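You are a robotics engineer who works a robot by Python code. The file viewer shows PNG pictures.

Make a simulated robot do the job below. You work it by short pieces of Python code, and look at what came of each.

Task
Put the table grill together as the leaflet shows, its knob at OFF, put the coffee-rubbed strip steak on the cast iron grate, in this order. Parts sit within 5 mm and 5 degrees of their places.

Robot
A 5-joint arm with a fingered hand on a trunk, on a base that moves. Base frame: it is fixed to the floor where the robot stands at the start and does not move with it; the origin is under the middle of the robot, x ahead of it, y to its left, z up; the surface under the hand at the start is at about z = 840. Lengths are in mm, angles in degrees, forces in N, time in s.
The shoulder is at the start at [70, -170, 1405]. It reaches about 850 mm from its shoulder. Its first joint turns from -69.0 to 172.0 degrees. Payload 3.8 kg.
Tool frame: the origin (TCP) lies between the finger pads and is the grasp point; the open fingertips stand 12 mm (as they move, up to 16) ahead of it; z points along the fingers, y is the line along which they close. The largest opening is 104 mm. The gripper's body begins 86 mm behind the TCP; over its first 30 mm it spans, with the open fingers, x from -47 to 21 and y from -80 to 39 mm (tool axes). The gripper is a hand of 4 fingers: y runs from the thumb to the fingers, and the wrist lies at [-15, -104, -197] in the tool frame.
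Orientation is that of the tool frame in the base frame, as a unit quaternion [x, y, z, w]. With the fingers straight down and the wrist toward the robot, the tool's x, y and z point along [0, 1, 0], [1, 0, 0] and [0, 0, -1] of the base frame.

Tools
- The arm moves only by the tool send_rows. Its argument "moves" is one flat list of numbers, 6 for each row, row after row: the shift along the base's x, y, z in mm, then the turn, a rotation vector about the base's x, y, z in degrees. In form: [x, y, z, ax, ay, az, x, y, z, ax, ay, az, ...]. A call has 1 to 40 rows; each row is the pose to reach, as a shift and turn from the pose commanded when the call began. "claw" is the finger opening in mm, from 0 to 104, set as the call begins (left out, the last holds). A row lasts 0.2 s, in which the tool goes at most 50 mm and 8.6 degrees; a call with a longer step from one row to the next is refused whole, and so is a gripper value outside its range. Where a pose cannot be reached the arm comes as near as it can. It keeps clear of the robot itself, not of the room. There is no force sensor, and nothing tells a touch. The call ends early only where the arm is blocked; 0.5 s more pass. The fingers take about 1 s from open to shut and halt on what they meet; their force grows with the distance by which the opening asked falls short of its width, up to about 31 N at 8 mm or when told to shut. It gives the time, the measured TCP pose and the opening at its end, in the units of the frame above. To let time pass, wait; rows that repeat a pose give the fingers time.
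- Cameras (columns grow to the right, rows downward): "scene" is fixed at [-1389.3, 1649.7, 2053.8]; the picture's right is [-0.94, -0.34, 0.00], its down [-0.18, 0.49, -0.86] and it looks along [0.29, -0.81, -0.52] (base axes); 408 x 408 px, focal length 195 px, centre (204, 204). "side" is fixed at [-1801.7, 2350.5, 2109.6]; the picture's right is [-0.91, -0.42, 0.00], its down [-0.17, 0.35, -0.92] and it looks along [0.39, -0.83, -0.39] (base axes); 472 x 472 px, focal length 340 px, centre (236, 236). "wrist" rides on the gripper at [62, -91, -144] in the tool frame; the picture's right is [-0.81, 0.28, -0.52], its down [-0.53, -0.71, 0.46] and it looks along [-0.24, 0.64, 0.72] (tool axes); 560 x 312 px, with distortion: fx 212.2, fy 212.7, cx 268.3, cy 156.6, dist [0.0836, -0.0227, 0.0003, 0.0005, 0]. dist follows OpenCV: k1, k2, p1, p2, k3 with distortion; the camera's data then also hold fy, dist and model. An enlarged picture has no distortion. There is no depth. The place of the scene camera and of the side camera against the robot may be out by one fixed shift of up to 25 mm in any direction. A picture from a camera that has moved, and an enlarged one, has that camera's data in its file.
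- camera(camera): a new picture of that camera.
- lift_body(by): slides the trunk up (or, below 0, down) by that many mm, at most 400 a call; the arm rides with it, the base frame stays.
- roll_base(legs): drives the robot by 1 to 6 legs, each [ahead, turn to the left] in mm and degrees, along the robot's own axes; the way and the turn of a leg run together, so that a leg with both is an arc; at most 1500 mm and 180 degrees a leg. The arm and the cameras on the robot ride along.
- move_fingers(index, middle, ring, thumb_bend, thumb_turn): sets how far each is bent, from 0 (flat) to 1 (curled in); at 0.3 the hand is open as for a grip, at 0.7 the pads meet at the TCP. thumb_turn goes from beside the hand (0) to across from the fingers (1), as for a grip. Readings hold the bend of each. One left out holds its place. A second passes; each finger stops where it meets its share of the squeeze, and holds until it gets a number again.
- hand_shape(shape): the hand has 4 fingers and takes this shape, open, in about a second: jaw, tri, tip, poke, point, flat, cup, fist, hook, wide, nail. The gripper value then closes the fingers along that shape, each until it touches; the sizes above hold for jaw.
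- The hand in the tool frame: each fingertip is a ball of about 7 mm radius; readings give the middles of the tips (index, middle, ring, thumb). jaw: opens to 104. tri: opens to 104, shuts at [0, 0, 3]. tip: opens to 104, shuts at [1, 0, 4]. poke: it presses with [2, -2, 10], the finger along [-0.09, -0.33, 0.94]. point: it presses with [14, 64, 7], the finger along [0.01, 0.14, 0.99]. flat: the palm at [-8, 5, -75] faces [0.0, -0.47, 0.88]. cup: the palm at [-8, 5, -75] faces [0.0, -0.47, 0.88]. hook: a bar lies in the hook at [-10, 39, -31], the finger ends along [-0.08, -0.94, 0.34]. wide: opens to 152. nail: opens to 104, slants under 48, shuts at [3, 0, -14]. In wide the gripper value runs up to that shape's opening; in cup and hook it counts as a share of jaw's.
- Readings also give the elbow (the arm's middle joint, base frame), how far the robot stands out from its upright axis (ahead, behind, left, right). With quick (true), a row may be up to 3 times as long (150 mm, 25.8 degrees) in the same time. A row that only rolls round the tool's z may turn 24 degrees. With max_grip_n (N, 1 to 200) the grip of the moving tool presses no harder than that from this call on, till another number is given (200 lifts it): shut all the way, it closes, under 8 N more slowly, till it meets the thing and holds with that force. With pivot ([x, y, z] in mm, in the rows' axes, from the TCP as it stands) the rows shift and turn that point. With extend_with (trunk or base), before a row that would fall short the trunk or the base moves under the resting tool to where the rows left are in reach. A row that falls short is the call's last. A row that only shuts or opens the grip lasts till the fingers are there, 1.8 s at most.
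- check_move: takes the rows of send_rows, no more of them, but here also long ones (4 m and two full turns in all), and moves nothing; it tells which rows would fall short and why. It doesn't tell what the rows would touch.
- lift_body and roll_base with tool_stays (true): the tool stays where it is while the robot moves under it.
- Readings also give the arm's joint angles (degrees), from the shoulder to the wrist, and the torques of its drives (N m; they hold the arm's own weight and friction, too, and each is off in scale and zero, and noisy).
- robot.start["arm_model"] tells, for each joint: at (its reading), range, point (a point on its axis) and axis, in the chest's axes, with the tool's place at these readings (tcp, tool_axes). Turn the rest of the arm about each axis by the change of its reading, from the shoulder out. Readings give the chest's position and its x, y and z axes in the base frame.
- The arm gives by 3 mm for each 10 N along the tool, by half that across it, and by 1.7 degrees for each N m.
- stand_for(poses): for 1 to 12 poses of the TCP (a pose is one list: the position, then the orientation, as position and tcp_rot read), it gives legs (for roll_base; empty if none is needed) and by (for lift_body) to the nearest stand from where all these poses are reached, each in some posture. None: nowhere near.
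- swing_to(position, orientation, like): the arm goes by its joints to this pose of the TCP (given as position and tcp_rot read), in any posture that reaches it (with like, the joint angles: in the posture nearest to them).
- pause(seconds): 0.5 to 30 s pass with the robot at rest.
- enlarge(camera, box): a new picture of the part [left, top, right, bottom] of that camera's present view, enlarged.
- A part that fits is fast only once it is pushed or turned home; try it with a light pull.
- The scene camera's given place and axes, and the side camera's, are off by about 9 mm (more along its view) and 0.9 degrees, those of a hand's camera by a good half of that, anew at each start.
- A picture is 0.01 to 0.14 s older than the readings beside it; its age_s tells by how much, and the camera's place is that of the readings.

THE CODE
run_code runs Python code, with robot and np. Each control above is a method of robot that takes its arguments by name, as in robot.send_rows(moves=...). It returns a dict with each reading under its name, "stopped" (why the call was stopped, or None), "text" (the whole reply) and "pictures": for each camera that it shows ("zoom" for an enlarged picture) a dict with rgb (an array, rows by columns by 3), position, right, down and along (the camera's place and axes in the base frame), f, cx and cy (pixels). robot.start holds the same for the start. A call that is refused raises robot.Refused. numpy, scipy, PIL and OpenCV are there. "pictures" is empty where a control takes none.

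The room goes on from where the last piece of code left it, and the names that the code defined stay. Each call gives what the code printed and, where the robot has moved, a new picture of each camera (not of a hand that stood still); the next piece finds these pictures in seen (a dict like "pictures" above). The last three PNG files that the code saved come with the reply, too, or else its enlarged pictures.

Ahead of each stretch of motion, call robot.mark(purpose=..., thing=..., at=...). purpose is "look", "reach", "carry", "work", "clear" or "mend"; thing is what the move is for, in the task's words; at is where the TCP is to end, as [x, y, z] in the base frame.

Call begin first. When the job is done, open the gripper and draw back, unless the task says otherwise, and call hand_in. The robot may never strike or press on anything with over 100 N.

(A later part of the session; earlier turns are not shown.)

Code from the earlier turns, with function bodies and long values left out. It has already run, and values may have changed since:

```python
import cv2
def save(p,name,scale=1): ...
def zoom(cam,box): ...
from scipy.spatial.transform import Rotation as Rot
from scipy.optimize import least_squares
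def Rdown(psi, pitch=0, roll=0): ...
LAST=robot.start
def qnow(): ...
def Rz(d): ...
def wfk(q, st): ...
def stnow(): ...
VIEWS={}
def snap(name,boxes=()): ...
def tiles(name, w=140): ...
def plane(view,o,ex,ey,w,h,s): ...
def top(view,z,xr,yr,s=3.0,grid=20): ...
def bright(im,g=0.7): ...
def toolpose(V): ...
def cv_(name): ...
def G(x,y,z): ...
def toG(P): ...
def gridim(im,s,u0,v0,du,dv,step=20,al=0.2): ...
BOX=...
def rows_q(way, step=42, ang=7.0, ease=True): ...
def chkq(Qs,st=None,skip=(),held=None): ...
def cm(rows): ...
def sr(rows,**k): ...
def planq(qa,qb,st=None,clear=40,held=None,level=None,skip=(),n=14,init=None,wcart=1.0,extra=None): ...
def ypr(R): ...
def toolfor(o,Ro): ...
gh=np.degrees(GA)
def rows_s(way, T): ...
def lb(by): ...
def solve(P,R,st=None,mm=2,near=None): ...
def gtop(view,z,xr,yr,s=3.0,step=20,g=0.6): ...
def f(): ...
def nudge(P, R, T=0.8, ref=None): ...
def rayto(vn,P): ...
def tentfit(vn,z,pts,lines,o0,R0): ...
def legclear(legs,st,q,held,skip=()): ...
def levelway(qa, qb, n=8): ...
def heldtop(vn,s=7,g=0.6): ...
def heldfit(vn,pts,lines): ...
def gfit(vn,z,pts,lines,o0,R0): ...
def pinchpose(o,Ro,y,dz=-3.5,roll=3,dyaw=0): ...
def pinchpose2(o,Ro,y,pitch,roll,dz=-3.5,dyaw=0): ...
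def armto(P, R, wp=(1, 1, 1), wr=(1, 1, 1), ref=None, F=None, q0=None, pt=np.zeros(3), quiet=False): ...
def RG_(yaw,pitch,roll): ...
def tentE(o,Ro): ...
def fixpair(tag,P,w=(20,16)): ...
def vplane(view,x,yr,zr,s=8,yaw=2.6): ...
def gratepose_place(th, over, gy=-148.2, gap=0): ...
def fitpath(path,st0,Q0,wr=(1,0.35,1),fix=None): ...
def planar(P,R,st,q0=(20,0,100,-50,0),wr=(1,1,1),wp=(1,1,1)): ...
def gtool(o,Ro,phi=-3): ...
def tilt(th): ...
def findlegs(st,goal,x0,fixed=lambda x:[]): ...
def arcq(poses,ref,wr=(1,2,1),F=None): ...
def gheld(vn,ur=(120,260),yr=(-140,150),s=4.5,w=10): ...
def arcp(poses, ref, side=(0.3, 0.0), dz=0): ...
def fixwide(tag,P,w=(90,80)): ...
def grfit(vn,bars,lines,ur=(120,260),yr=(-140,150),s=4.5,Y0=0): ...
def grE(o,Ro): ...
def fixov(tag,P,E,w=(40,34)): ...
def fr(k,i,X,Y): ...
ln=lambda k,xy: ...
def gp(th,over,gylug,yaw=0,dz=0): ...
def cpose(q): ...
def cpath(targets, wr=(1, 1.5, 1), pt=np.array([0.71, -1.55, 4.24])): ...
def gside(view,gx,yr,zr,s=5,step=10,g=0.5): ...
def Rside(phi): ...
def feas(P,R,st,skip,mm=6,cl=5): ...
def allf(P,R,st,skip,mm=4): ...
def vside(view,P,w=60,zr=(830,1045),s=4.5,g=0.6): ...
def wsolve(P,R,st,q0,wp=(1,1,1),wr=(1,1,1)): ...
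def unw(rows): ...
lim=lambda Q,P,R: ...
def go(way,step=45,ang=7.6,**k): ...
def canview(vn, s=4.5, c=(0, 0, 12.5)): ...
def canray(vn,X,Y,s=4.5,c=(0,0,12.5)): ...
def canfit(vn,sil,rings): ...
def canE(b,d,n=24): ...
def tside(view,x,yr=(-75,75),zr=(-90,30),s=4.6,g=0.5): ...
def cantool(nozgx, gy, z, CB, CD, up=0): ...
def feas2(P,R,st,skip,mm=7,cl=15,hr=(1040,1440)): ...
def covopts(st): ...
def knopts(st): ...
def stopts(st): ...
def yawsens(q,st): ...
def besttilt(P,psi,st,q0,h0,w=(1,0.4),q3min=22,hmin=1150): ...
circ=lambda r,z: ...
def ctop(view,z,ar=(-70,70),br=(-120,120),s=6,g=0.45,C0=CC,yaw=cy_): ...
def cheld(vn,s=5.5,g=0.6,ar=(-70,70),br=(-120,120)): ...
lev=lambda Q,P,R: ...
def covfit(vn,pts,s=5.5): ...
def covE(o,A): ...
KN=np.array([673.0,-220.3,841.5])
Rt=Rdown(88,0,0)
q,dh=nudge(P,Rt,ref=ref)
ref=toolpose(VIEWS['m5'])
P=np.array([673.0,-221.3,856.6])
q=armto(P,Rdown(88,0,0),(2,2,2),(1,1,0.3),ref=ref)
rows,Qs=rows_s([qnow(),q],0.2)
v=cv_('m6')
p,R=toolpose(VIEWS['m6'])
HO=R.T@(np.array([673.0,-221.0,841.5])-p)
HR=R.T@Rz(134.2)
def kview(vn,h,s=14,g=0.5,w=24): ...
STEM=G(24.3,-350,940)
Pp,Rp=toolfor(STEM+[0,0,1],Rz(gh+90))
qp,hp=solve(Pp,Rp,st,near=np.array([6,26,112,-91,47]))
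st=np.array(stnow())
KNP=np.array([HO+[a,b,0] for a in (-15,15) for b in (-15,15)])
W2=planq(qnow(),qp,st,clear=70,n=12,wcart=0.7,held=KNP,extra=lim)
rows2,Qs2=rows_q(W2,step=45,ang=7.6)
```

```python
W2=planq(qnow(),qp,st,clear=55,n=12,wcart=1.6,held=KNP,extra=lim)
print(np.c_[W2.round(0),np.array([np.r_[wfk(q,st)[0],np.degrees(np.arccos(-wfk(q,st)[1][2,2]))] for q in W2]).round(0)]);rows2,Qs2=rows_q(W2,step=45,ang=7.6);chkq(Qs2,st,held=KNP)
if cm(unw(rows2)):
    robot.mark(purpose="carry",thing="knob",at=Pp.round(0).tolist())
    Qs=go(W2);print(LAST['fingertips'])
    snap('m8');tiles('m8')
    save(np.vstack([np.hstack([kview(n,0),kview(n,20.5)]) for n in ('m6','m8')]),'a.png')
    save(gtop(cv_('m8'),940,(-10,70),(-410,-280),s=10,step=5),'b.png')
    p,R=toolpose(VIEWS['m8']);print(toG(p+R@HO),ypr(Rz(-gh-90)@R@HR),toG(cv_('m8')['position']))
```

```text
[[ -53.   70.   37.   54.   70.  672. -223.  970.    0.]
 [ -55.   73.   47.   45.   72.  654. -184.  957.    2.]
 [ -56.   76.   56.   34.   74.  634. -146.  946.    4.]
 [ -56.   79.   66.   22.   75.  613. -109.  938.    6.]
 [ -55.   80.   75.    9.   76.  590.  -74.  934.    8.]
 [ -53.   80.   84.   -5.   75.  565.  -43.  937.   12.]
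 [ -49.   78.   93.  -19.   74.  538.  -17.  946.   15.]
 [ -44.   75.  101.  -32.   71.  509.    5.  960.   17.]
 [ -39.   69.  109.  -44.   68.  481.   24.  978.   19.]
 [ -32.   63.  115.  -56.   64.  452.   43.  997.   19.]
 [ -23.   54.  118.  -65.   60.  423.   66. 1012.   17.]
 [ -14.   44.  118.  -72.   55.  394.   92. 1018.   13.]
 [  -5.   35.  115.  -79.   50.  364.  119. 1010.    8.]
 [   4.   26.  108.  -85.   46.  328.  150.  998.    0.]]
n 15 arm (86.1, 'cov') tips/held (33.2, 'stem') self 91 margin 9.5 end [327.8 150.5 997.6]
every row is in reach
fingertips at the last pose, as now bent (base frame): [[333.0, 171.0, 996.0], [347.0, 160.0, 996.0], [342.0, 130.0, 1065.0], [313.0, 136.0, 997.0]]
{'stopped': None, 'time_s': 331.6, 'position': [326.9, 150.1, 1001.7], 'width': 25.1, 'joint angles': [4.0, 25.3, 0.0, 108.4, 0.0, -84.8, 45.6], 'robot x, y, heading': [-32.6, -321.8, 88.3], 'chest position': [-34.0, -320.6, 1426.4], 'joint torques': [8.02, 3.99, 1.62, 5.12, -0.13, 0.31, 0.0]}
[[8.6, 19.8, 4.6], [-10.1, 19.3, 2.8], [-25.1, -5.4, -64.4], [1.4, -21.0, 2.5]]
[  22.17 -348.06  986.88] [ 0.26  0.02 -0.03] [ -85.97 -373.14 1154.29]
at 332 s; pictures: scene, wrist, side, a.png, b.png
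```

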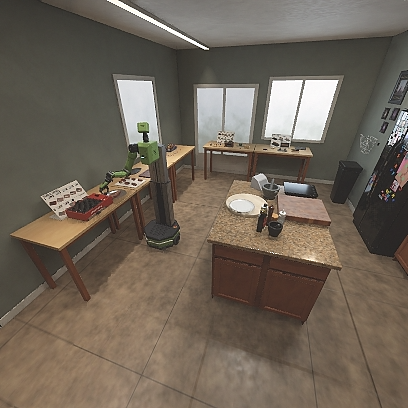

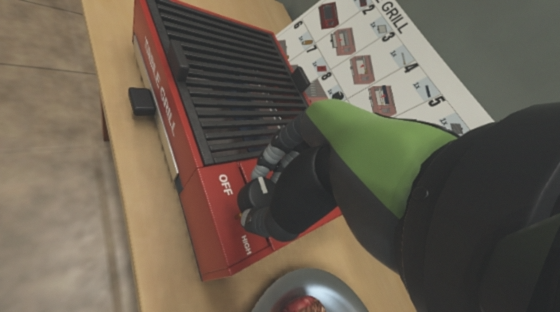

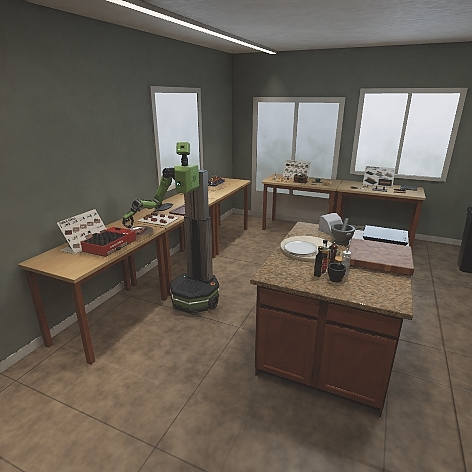

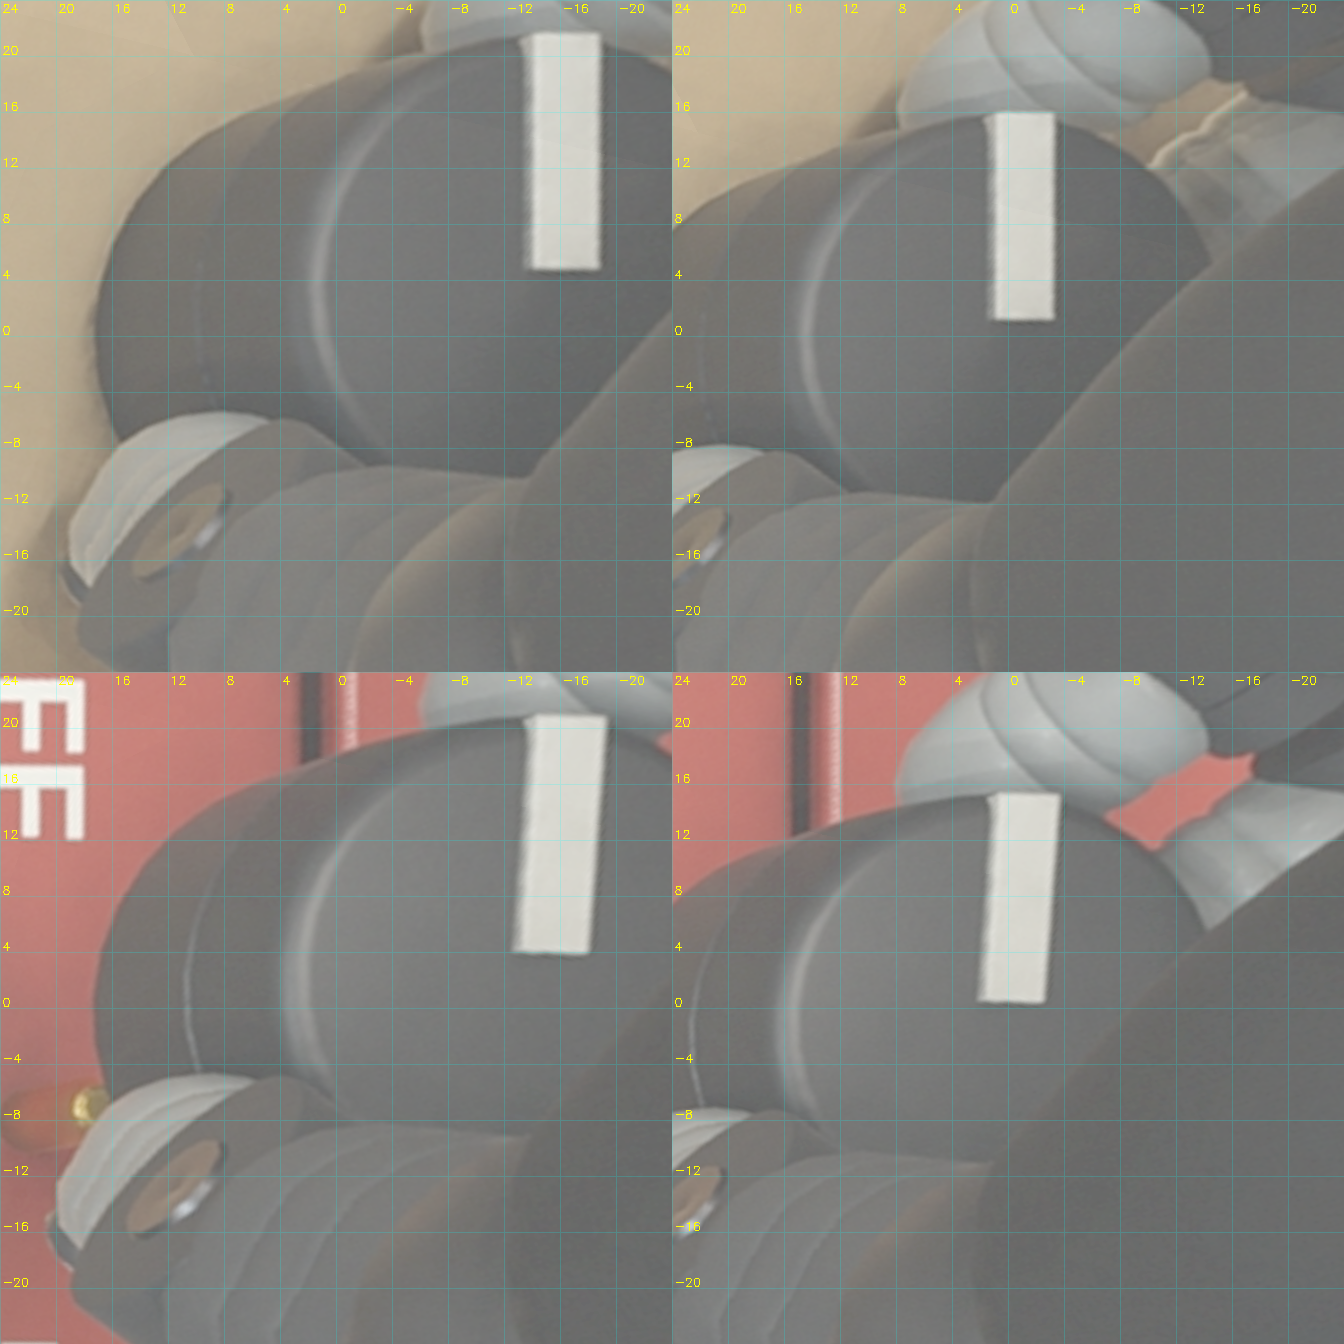

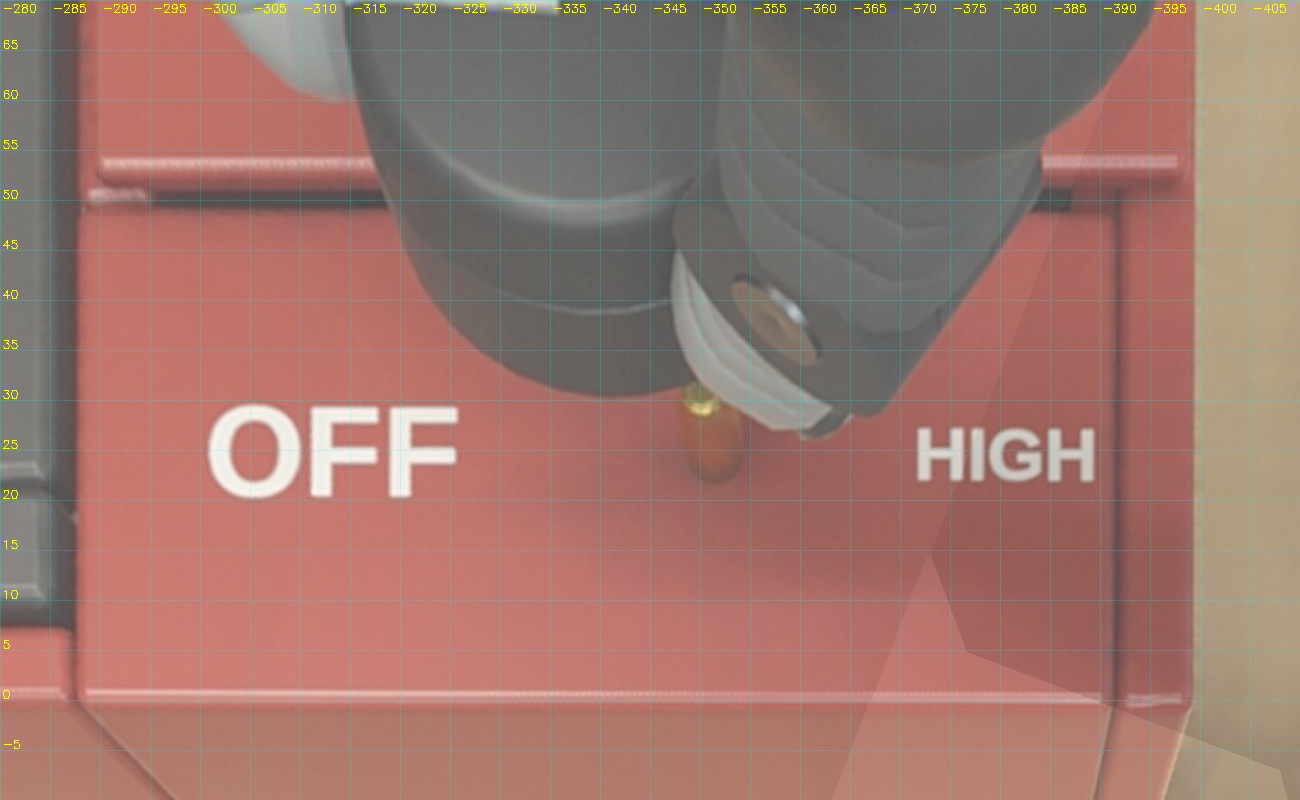

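```python
z=zoom('wrist',[215,172,308,224]);VIEWS['m8']['tiles'].append(z)
z2=zoom('wrist',[200,190,293,242]);VIEWS['m8']['tiles'].append(z2)
save(np.hstack([kview('m6',10,s=19,w=20,g=0.42),kview('m8',10,s=19,w=20,g=0.42)]),'a.png')
p,R=toolpose(VIEWS['m8'])
def knobE(o,A,n=24):
    E=[]
    for h,r in ((0,17),(20.5,15.7)):
        P=[o+A@[r*np.cos(a),r*np.sin(a),h] for a in np.linspace(0,2*np.pi,n+1)];E+=list(zip(P[:-1],P[1:]))
    return E+[(o+A@[0,0,21],o+A@[16,0,21]),(STEM,STEM+[0,0,12.6])]
save(fixov('m8b',G(24,-350,975),knobE(p+R@HO,R@HR),w=(10,8)),'b.png')
print(z['rgb'].shape,z['f'])
```

```text
(312, 560, 3) 1282.7
at 332 s; pictures: a.png, b.png
```

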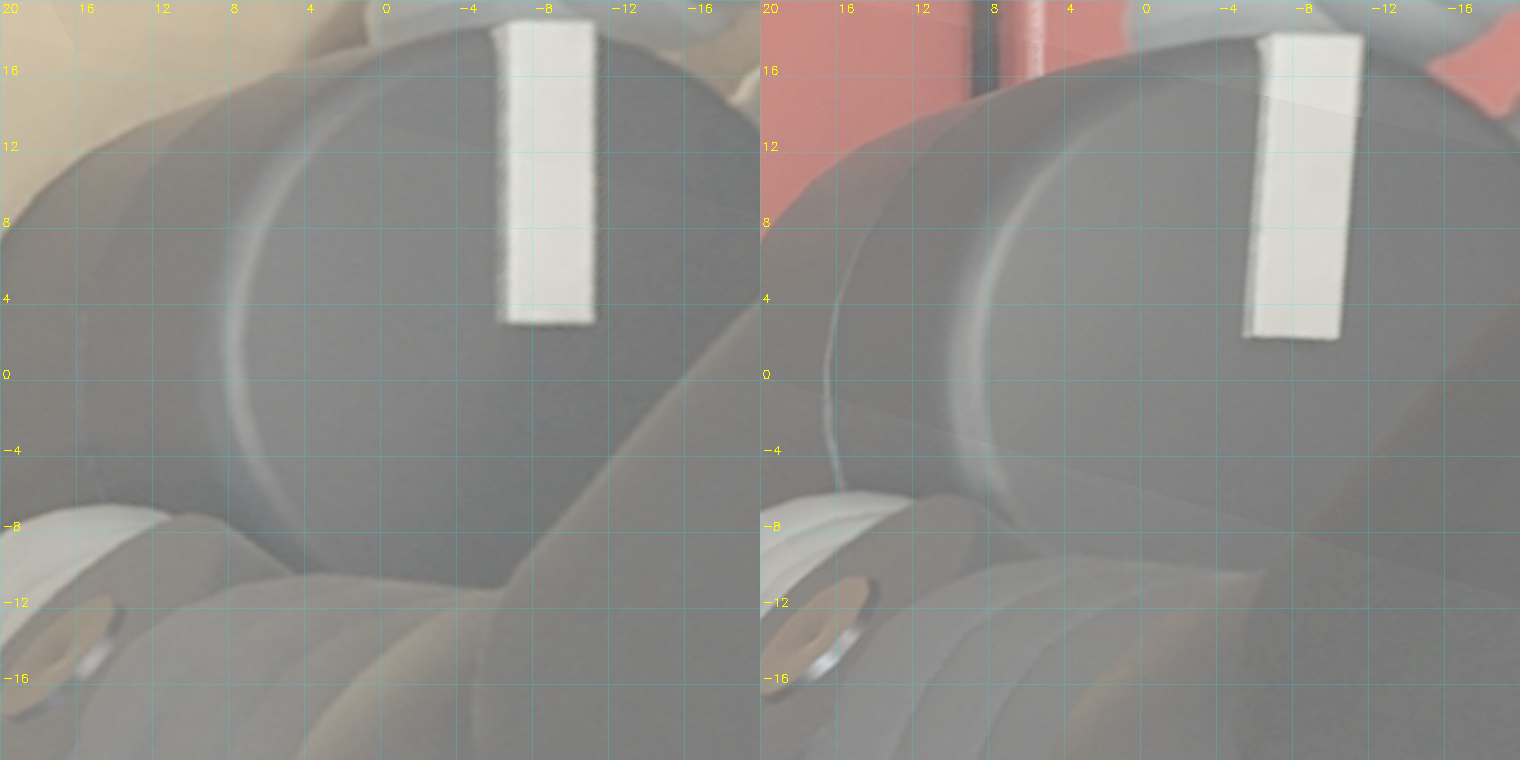

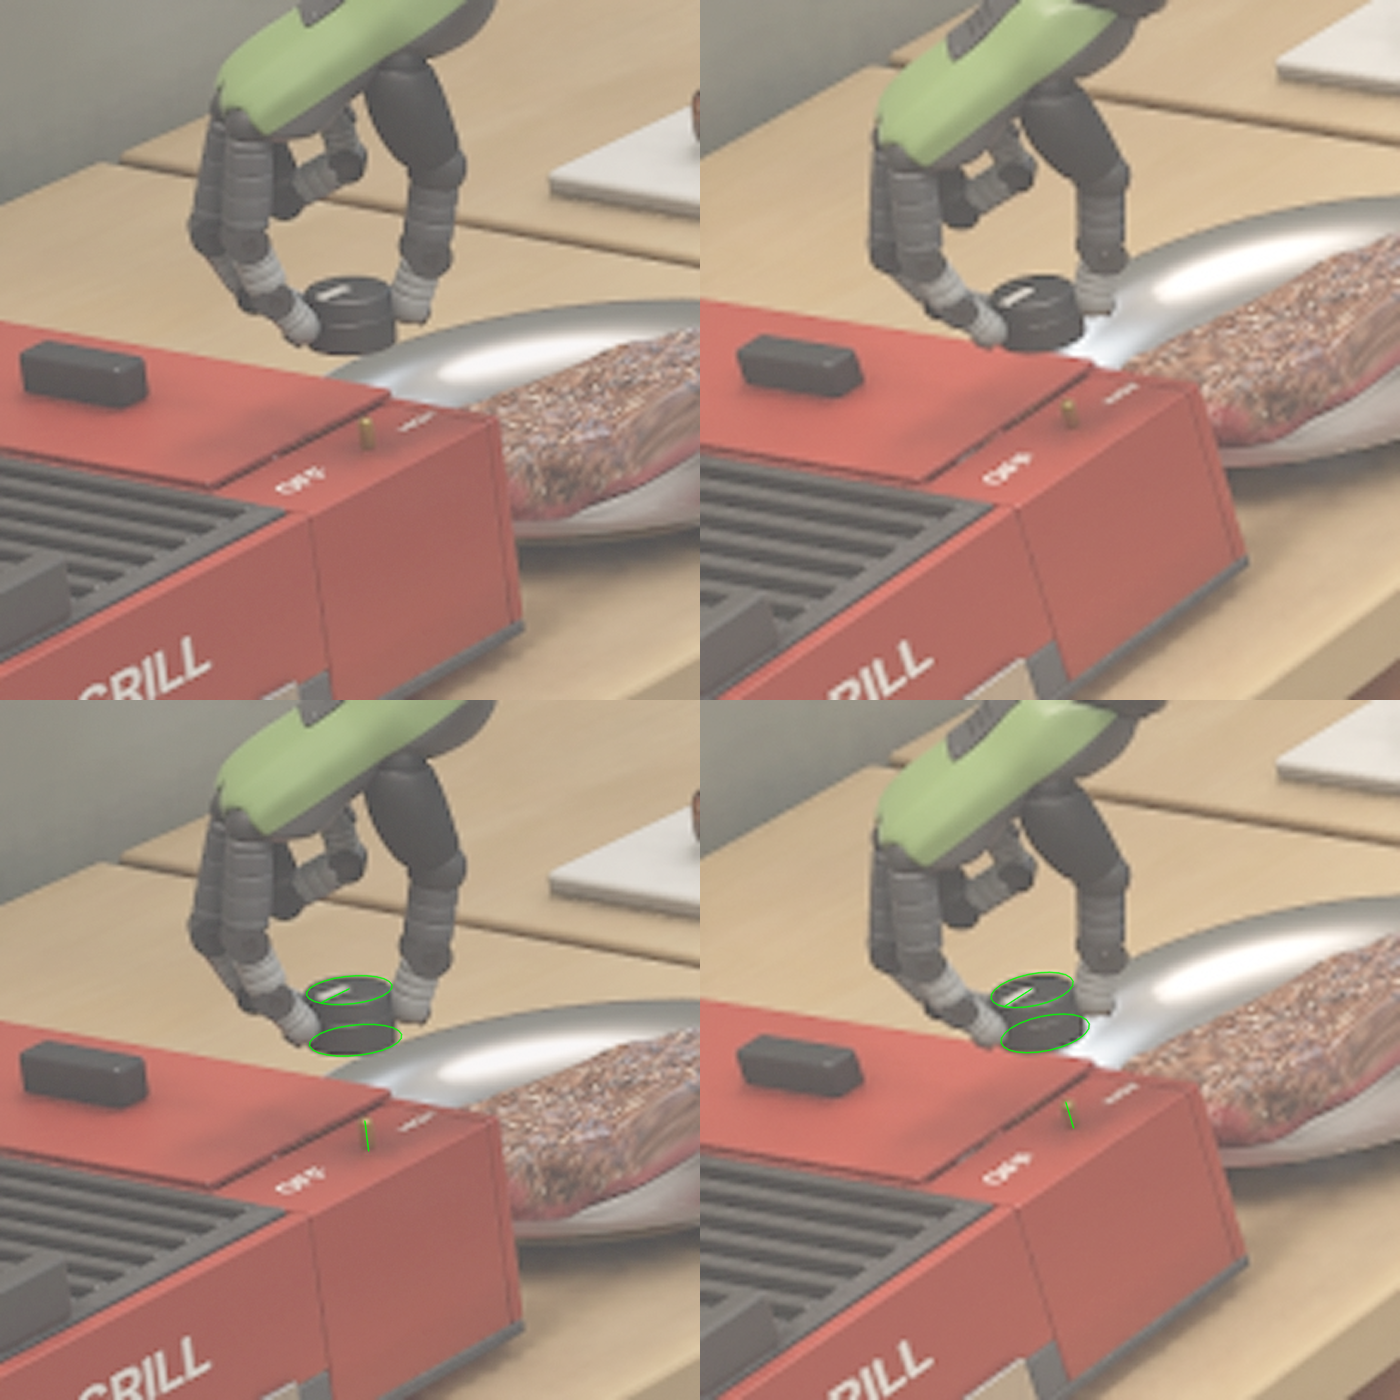

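```python
HO0,HR0=HO.copy(),HR.copy()
def kimg(vn,h,s=14,g=0.5,w=24):
    p,R=toolpose(VIEWS[vn]);o=p+R@HO0;A=R@HR0
    return plane(cv_(vn),o+A@[w,w,h],-A[:,1],-A[:,0],2*w,2*w,s).astype(float)
def kray(vn,a,b,h):
    p,R=toolpose(VIEWS[vn]);c,d=rayto(vn,p+R@(HO0+HR0@[a,b,h]));return HR0.T@(R.T@(c-p)-HO0),HR0.T@R.T@d
def kfeat(vn,s=20,w=26):
    from scipy.ndimage import map_coordinates,gaussian_filter,label
    im=kimg(vn,21.3,s,w=w);g=im.min(2);L,n=label(g>0.5*(np.percentile(g[int((w-14)*s):int((w-3)*s),int((w-1)*s):int((w+1)*s)],50)+np.median(g[int(w*s):int((w+4)*s),int((w-9)*s):int((w-5)*s)]))*1.15)
    M=(L==L[int((w-8)*s),int(w*s)]);M[:int((w-17.5)*s)]=0
    rc=cv2.minAreaRect(np.argwhere(M)[:,::-1].astype(np.float32));bx=cv2.boxPoints(rc)+0.5;pts=np.c_[w-bx[:,1]/s,w-bx[:,0]/s];pts=pts[np.lexsort((pts[:,1],pts[:,0]>8))]
    im=kimg(vn,0,s,w=w);red=gaussian_filter(im[...,0],1.5);sil=[]
    for ang in np.arange(30,106,7.5):
        r=np.arange(14.5,20,0.02);a=r*np.cos(np.radians(ang));b=r*np.sin(np.radians(ang));pr=map_coordinates(red,[(w-a)*s-0.5,(w-b)*s-0.5],order=1)
        k=np.argmax(np.gradient(pr));sil.append((a[k],b[k]))
    return pts,np.array(sil)
F6=kfeat('m6');F7=kfeat('m7');F8=kfeat('m8');print(F6[0].round(2),F8[0].round(2),np.hypot(*F6[1].T).round(2),np.hypot(*F7[1].T).round(2),np.hypot(*F8[1].T).round(2))
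def knobfit(vn,sz=0.5,use=slice(1,None)):
    Fm,Fs=kfeat(vn);MK=np.c_[F7[0],np.full(4,21.3)];r0=np.hypot(*F7[1].T)[use];RM=[kray(vn,a,b,21.3) for a,b in Fm];RS=[kray(vn,a,b,0) for a,b in Fs[use]]
    def f(x):
        A=Rot.from_rotvec(np.radians(x[3:])).as_matrix();o=x[:3];out=[]
        for m,(c,d) in zip(MK,RM):
            e=o+A@m-c;out+=list((e-d*(e@d))/0.08)
        for r,(c,d) in zip(r0,RS):
            c2=A.T@(c-o);d2=A.T@d;q=c2-d2*c2[2]/d2[2];out.append((np.hypot(q[0],q[1])-r)/0.08)
        return np.r_[out,x[2]/sz]
    s=least_squares(f,np.zeros(6),loss='soft_l1');x=s.x;print(vn,'shift',x[:3].round(2),'rot',x[3:].round(2),'rms',round(float(np.sqrt(np.mean(s.fun**2))),2))
    return HO0+HR0@x[:3],HR0@Rot.from_rotvec(np.radians(x[3:])).as_matrix()
knobfit('m6');knobfit('m8',3);HOn,HRn=knobfit('m8')
```

```text
[[ 1.12 -2.62]
 [ 1.12  1.58]
 [15.78 -2.62]
 [15.78  1.58]] [[ 0.29 -2.53]
 [ 0.44  2.29]
 [15.04 -3.01]
 [15.2   1.81]] [17.1  17.16 17.2  17.16 17.22 17.28 17.24 17.3  17.3  17.24 17.24] [17.08 17.14 17.2  17.22 17.26 17.34 17.38 17.36 17.44 17.4  17.4 ] [17.08 17.02 17.06 17.14 17.12 17.2  17.3  17.3  17.34 17.44 17.38]
m6 shift [-0.03  0.16  0.1 ] rot [ 1.48  0.33 -0.19] rms 0.26
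m8 shift [-0.01  0.18  0.87] rot [-1.56 -2.29 -1.06] rms 1.11
m8 shift [ 0.07 -0.1   0.24] rot [-1.14 -2.13 -1.32] rms 1.17
at 332 s; pictures: none, as the robot has not moved
```

```python
def mkray(vn,X,Y): return kray(vn,20-Y/19,20-X/19,10)
MK=np.array([c+d*(21.3-c[2])/d[2] for c,d in [mkray('m6',*a) for a in [(508,21),(595,21),(506,322),(595,322)]]]);print(MK.round(2))
def knobfit(vn,mk,sz=0.5,use=slice(1,None)):
    Fm,Fs=kfeat(vn);r0=((np.hypot(*F7[1].T)+np.hypot(*F6[1].T))/2)[use];RM=[mkray(vn,*a) for a in mk];RS=[kray(vn,a,b,0) for a,b in Fs[use]]
    def f(x):
        A=Rot.from_rotvec(np.radians(x[3:])).as_matrix();o=x[:3];out=[]
        for m,(c,d) in zip(MK,RM):
            e=o+A@m-c;out+=list((e-d*(e@d))/0.08)
        for r,(c,d) in zip(r0,RS):
            c2=A.T@(c-o);d2=A.T@d;q=c2-d2*c2[2]/d2[2];out.append((np.hypot(q[0],q[1])-r)/0.08)
        return np.r_[out,x[2]/sz]
    s=least_squares(f,np.zeros(6),loss='soft_l1');x=s.x;print(vn,'shift',x[:3].round(2),'rot',x[3:].round(2),'rms',round(float(np.sqrt(np.mean(s.fun**2))),2))
    return HO0+HR0@x[:3],HR0@Rot.from_rotvec(np.radians(x[3:])).as_matrix()
mk8=[(513,34),(603,35),(494,337),(579,339)]
knobfit('m8',mk8,3);HO,HR=knobfit('m8',mk8)
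ref=toolpose(VIEWS['m8']);print(toG(ref[0]+ref[1]@HO))
P,Rt=toolfor(G(24.7,-351.3,956.5),Rz(gh+90-1.2));print(toG(P))
q,dh=nudge(P,Rt,ref=ref);print(dh)
rows,Qs=rows_s([qnow(),q],0.6);print(rows.round(1))
```

```text
[[15.77  1.51 21.3 ]
 [15.77 -2.74 21.3 ]
 [ 1.06  1.61 21.3 ]
 [ 1.06 -2.74 21.3 ]]
m8 shift [ 0.34 -0.77 -0.76] rot [-2.39 -2.63 -1.76] rms 0.59
m8 shift [ 0.27 -0.58 -0.33] rot [-2.69 -2.71 -1.69] rms 0.64
[  22.75 -347.78  986.55]
[  23.94 -350.96  971.67]
q [  3.2  22.4  95.  -73.3  44.6] tool z will change by -77.4
47.37309978522035
[[  1.4   1.  -19.6  -0.7   0.7   0.1]
 [  2.8  -0.3 -56.9  -2.    1.9   0.2]
 [  2.9  -2.6 -77.2  -2.8   2.6   0.2]]
at 332 s; pictures: none, as the robot has not moved
```

```python
P,Rt=toolfor(G(24.7,-351.3,941),Rz(gh+90));q,dh=nudge(P,Rt,ref=ref);print(dh)
robot.mark(purpose="carry",thing="knob",at=P.round(0).tolist())
lb(dh)
snap('m9');tiles('m9');ref=toolpose(VIEWS['m9'])
save(gtop(cv_('m9'),940,(-10,70),(-410,-280),s=10,step=5),'b.png')
save(np.hstack([cv2.resize(gridim(bright(kimg(n,10,19,w=20).astype(np.uint8),0.42),19,20,20,-1,-1,4),None,fx=1,fy=1) for n in ('m8','m9')]),'a.png')
print(toG(ref[0]+ref[1]@HO),toG(cv_('m9')['position']))
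```

```text
q [  3.   21.9  92.7 -70.3  43.5] tool z will change by -90.6
45.08473466401324
{'stopped': None, 'time_s': 332.8, 'position': [326.8, 151.9, 1044.4], 'width': 25.2, 'joint angles': [4.1, 25.3, 0.0, 108.3, 0.0, -84.8, 45.6], 'robot x, y, heading': [-32.6, -321.8, 88.3], 'chest position': [-33.1, -322.3, 1471.8], 'joint torques': [9.04, 4.55, 1.52, 5.22, -0.14, 0.21, -0.01]}
[  23.1  -347.69 1029.25] [ -85.32 -373.07 1197.18]
at 333 s; pictures: scene, wrist, side, b.png, a.png
```

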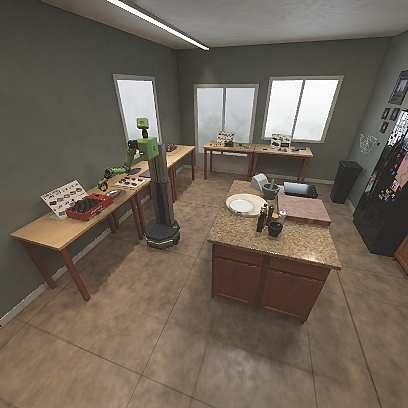

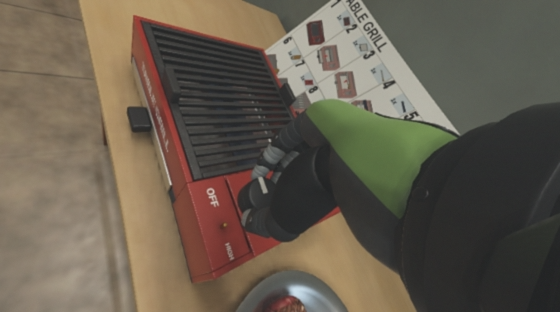

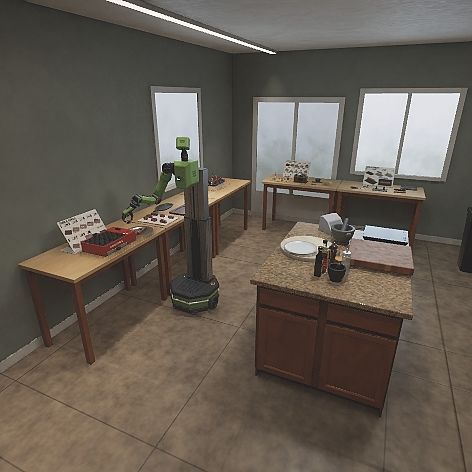

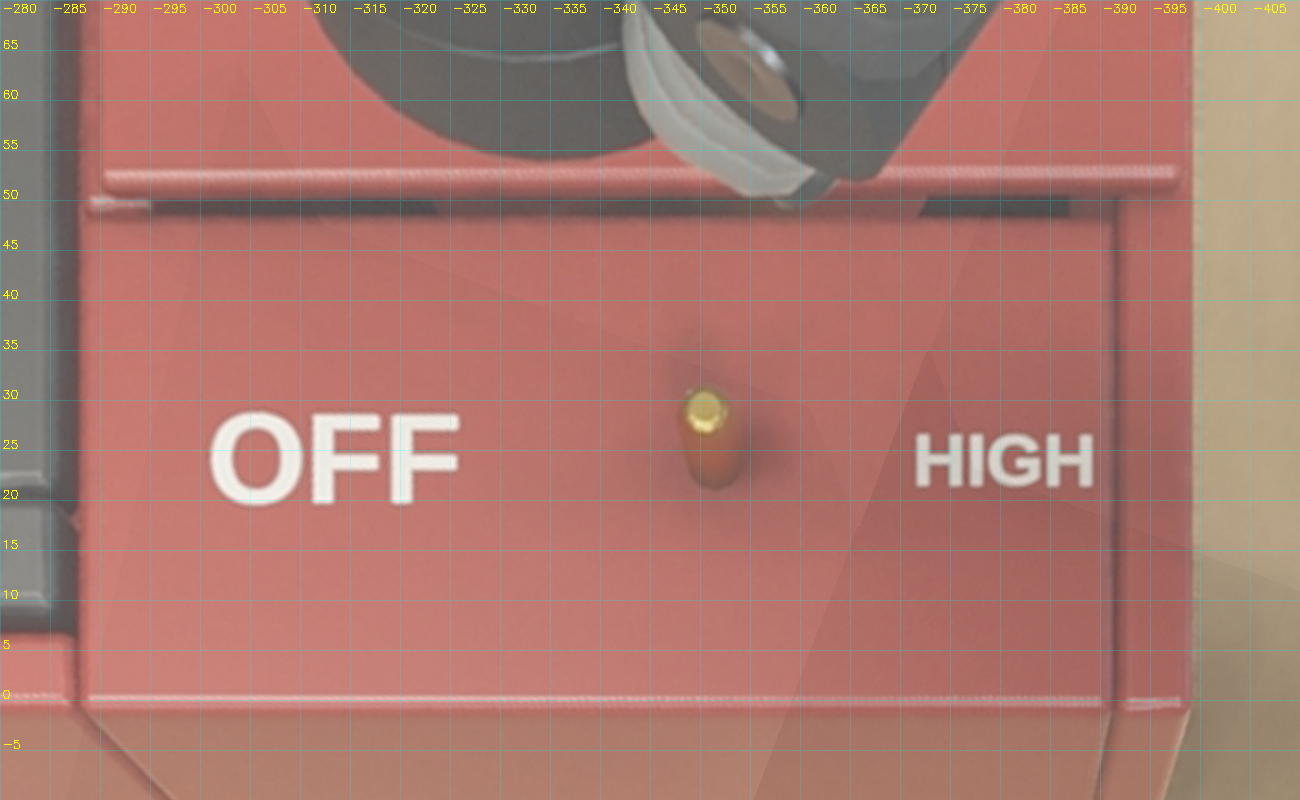

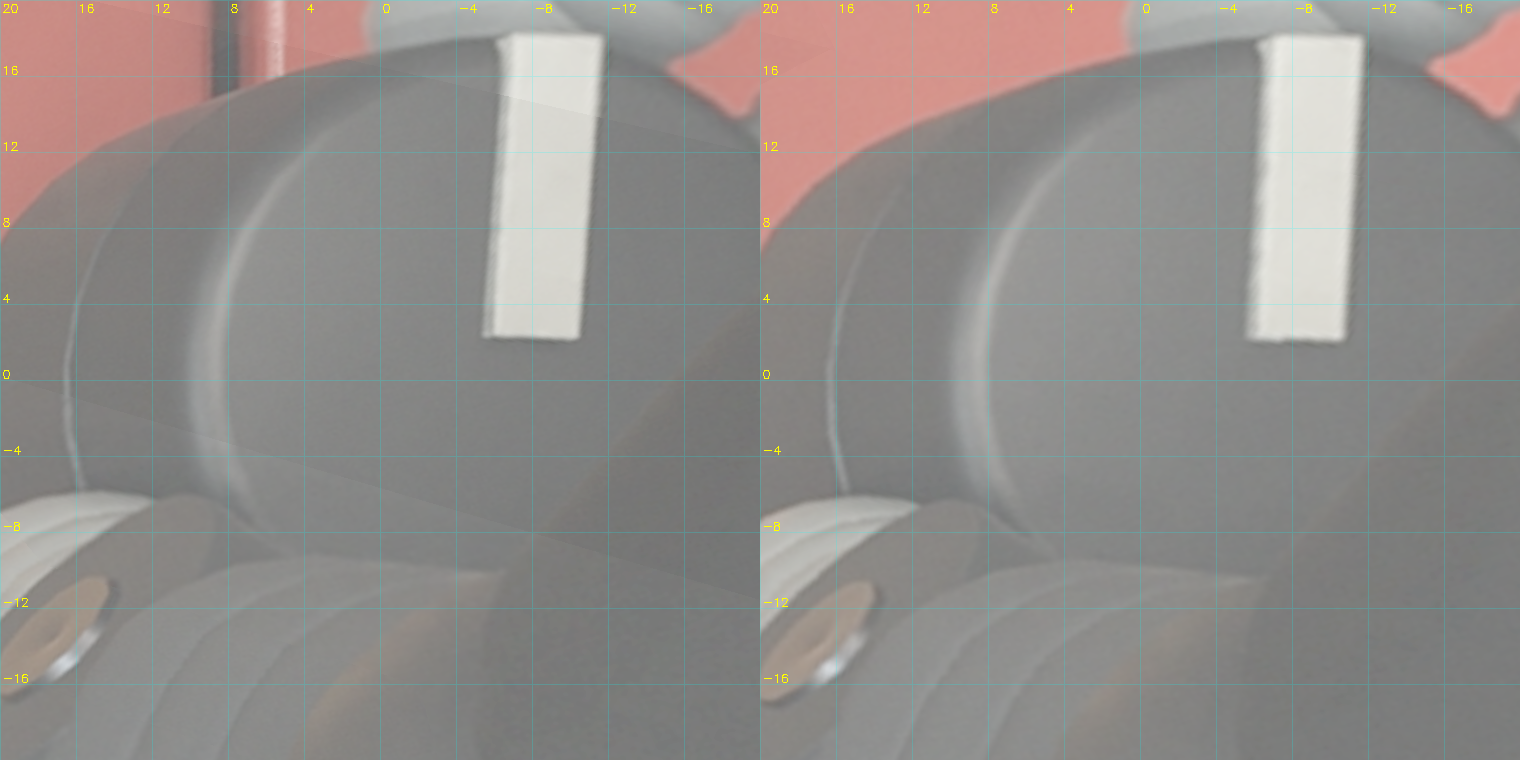

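```python
import inspect
print(HO,HR,qnow(),stnow())
```

```text
[-0.85  1.29 15.12] [[ 0.69  0.72  0.01]
 [ 0.72 -0.69 -0.07]
 [-0.04  0.05 -1.  ]] [  4.1  25.3 108.3 -84.8  45.6] [ -33.1 -322.3   88.1 1471.8]
at 333 s; pictures: none, as the robot has not moved
```

```python
ref=toolpose(VIEWS['m9']);print(toG(ref[0]+ref[1]@HO))
Rk=Rz(gh+90)
for z in (1000,980,965,957,950,945,941,939):
    P,R=toolfor(G(24.1,-351.4,z),Rk)
    q=armto(G(24.1,-351.4,z),R,wp=(3,3,1),wr=(1,1,0.05),ref=ref,pt=HO)
print(LAST['fingertips'])
```

```text
[  23.1  -347.69 1029.25]
q [  4.9  23.9 102.7 -84.   48. ] err [-0.   0.  -0.  -0.  -0.  -5.2]
q [  4.   23.3  99.7 -79.5  46.5] err [-0.   0.  -0.  -0.  -0.  -3.3]
q [  3.5  22.8  97.3 -76.1  45.4] err [-0.   0.  -0.  -0.  -0.  -1.9]
q [  3.3  22.5  96.  -74.3  44.7] err [-0.   0.  -0.  -0.  -0.  -1.1]
q [  3.1  22.2  94.8 -72.7  44.2] err [-0.   0.  -0.  -0.  -0.  -0.5]
q [  3.   22.1  93.9 -71.6  43.7] err [-0.   0.  -0.  -0.  -0.  -0.1]
q [  3.   21.9  93.2 -70.6  43.4] err [ 0.  -0.   0.   0.   0.   0.3]
q [  2.9  21.8  92.8 -70.2  43.3] err [ 0.  -0.   0.   0.   0.   0.5]
[[8.6, 19.8, 4.6], [-10.1, 19.3, 2.8], [-25.1, -5.4, -64.4], [1.4, -21.0, 2.5]]
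at 333 s; pictures: none, as the robot has not moved
```

```python
P,R=toolfor(G(24.1,-351.4,960),Rk)
way=[qnow()]
for z,(gx,gy) in ((1005,(23.5,-349.2)),(980,(24,-351)),(960,(24.1,-351.4))):
    way.append(armto(G(gx,gy,z),R,wp=(3,3,1),wr=(1,1,0.05),ref=ref,pt=HO,quiet=True))
rows,Qs=rows_s(way,1.4);chkq(Qs,skip=('stem',))
robot.mark(purpose='carry',thing='knob',at=[round(float(v)) for v in P])
r=sr(unw(rows))
snap('n1');tiles('n1')
p,Rr=toolpose(VIEWS['n1']);print(toG(p+Rr@HO),np.degrees(Rot.from_matrix(Rr@HR@Rk.T).as_rotvec()).round(1))
save(gtop(cv_('n1'),940,(-10,70),(-410,-280),s=10,step=5),'a.png')
save(gridim(bright(kimg('n1',10,19,w=20).astype(np.uint8),0.5),19,20,20,-1,-1,4) if False else bright(kimg('n1',10,19,w=20).astype(np.uint8),0.5),'b.png')
```

```text
n 7 arm (69.2, 'cov') tips/held (18.9, 'cov') self 82 margin 30.0 end [329.5 147.7 976.4]
{'stopped': None, 'time_s': 335.2, 'position': [328.4, 147.9, 976.7], 'width': 25.6, 'joint angles': [3.3, 22.6, 0.0, 96.8, 0.0, -75.5, 45.1], 'robot x, y, heading': [-32.6, -321.8, 88.3], 'chest position': [-33.3, -322.4, 1471.8], 'joint torques': [8.9, 4.75, 1.58, 5.54, -0.16, 0.18, 0.03]}
[  23.5  -351.4   961.83] [ 0.   0.  -1.6]
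at 335 s; pictures: scene, wrist, side, a.png, b.png
```

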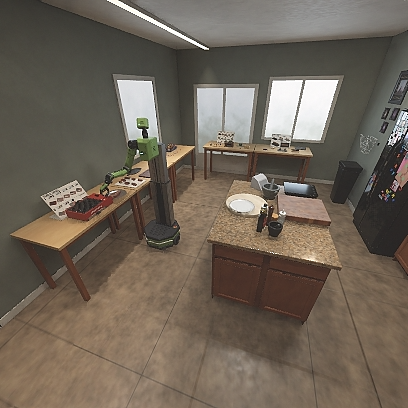

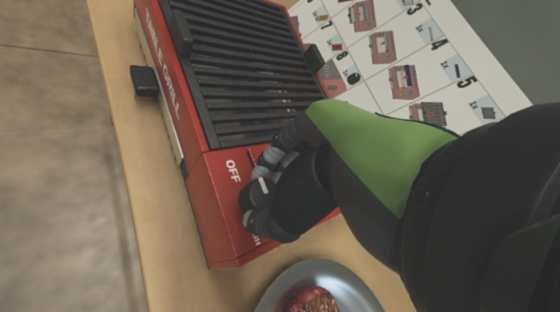

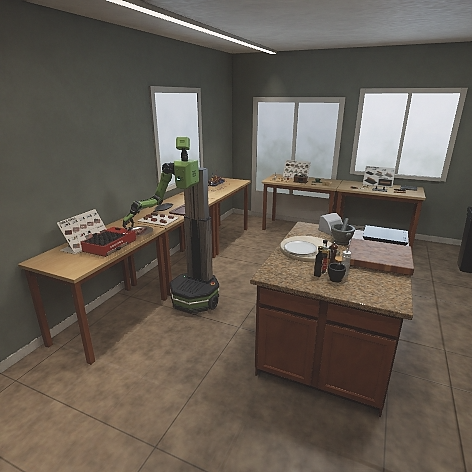

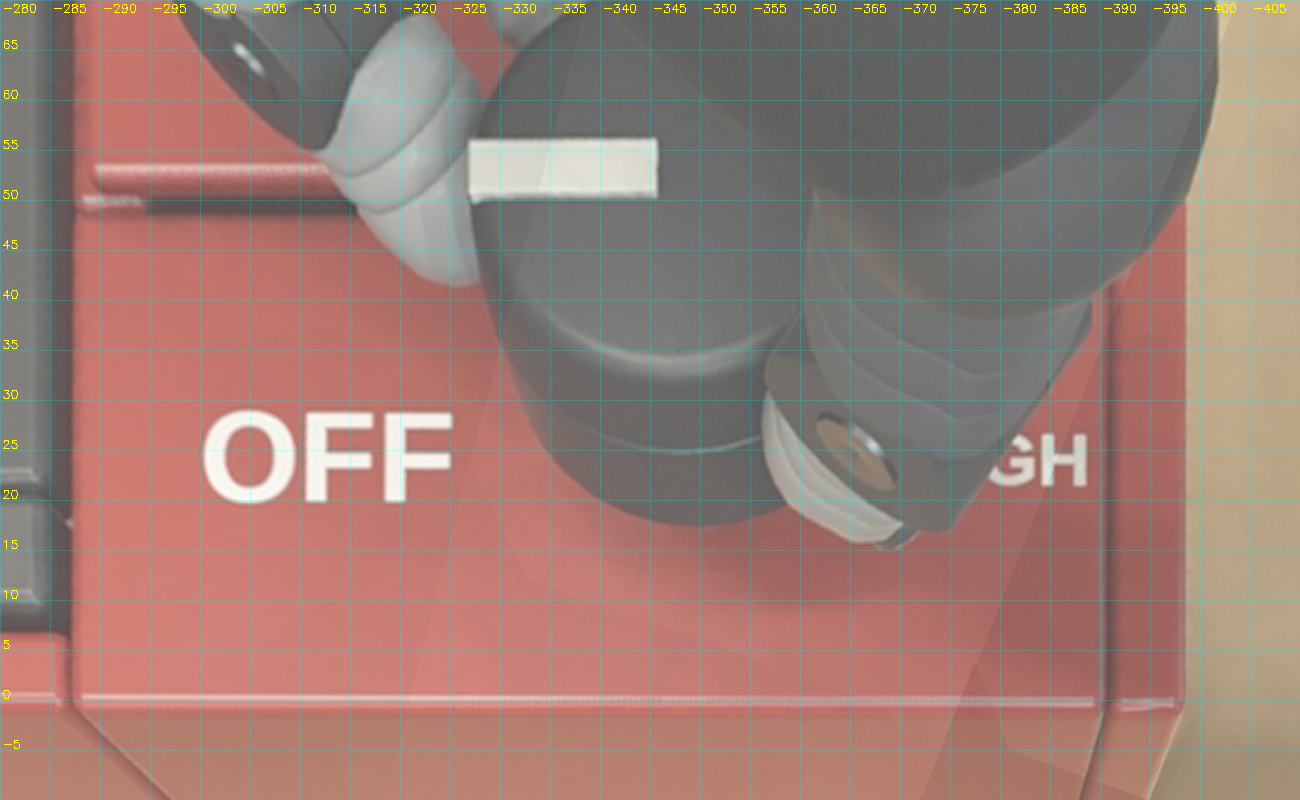

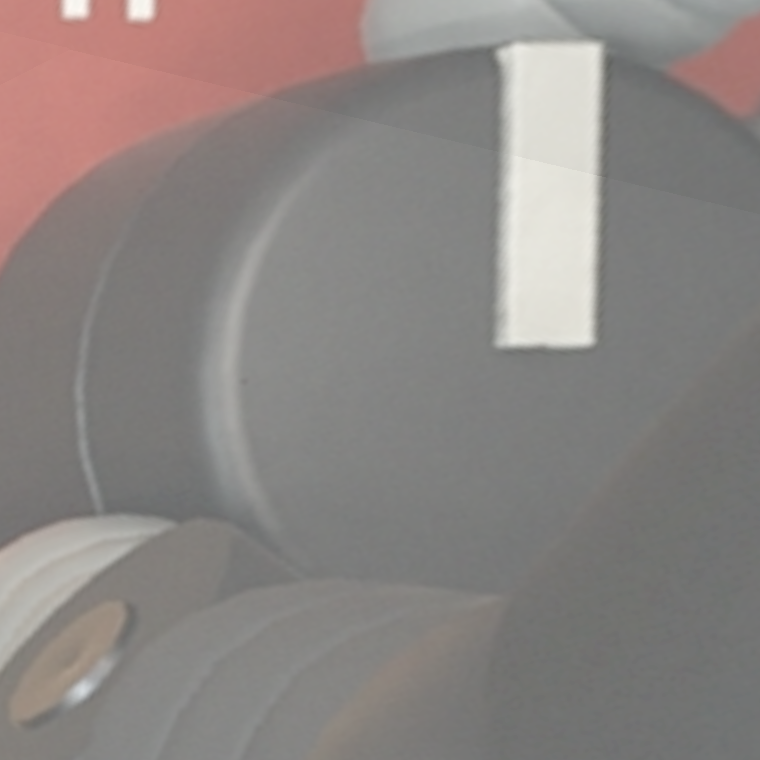

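```python
print(MK)
im=np.hstack([bright(kimg(v,10,19,w=20).astype(np.uint8),0.5) for v in ('m9','n1')])
save(im,'a.png')
HOa,HRa=knobfit('n1',[(513,43),(603,42),(503,348),(595,346)])
HOb,HRb=knobfit('m9',[(514,36),(605,36),(498,340),(584,341)])
for ho,hr in ((HOa,HRa),(HOb,HRb)):
    print(toG(p+Rr@ho),np.degrees(Rot.from_matrix(Rr@hr@Rk.T).as_rotvec()).round(1))
save(gtop(cv_('n1'),961.8,(-5,55),(-385,-315),s=14,step=5),'b.png')
```

```text
[[15.77  1.51 21.3 ]
 [15.77 -2.74 21.3 ]
 [ 1.06  1.61 21.3 ]
 [ 1.06 -2.74 21.3 ]]
n1 shift [-0.12 -1.18 -0.1 ] rot [-3.19 -2.92  0.57] rms 0.33
m9 shift [ 0.25 -0.75 -0.21] rot [-2.84 -3.01 -0.98] rms 0.53
[  24.11 -351.79  962.05] [ 0.3 -0.4  0.6]
[  23.68 -351.42  961.96] [ 0.3 -0.1 -0.9]
at 335 s; pictures: a.png, b.png
```

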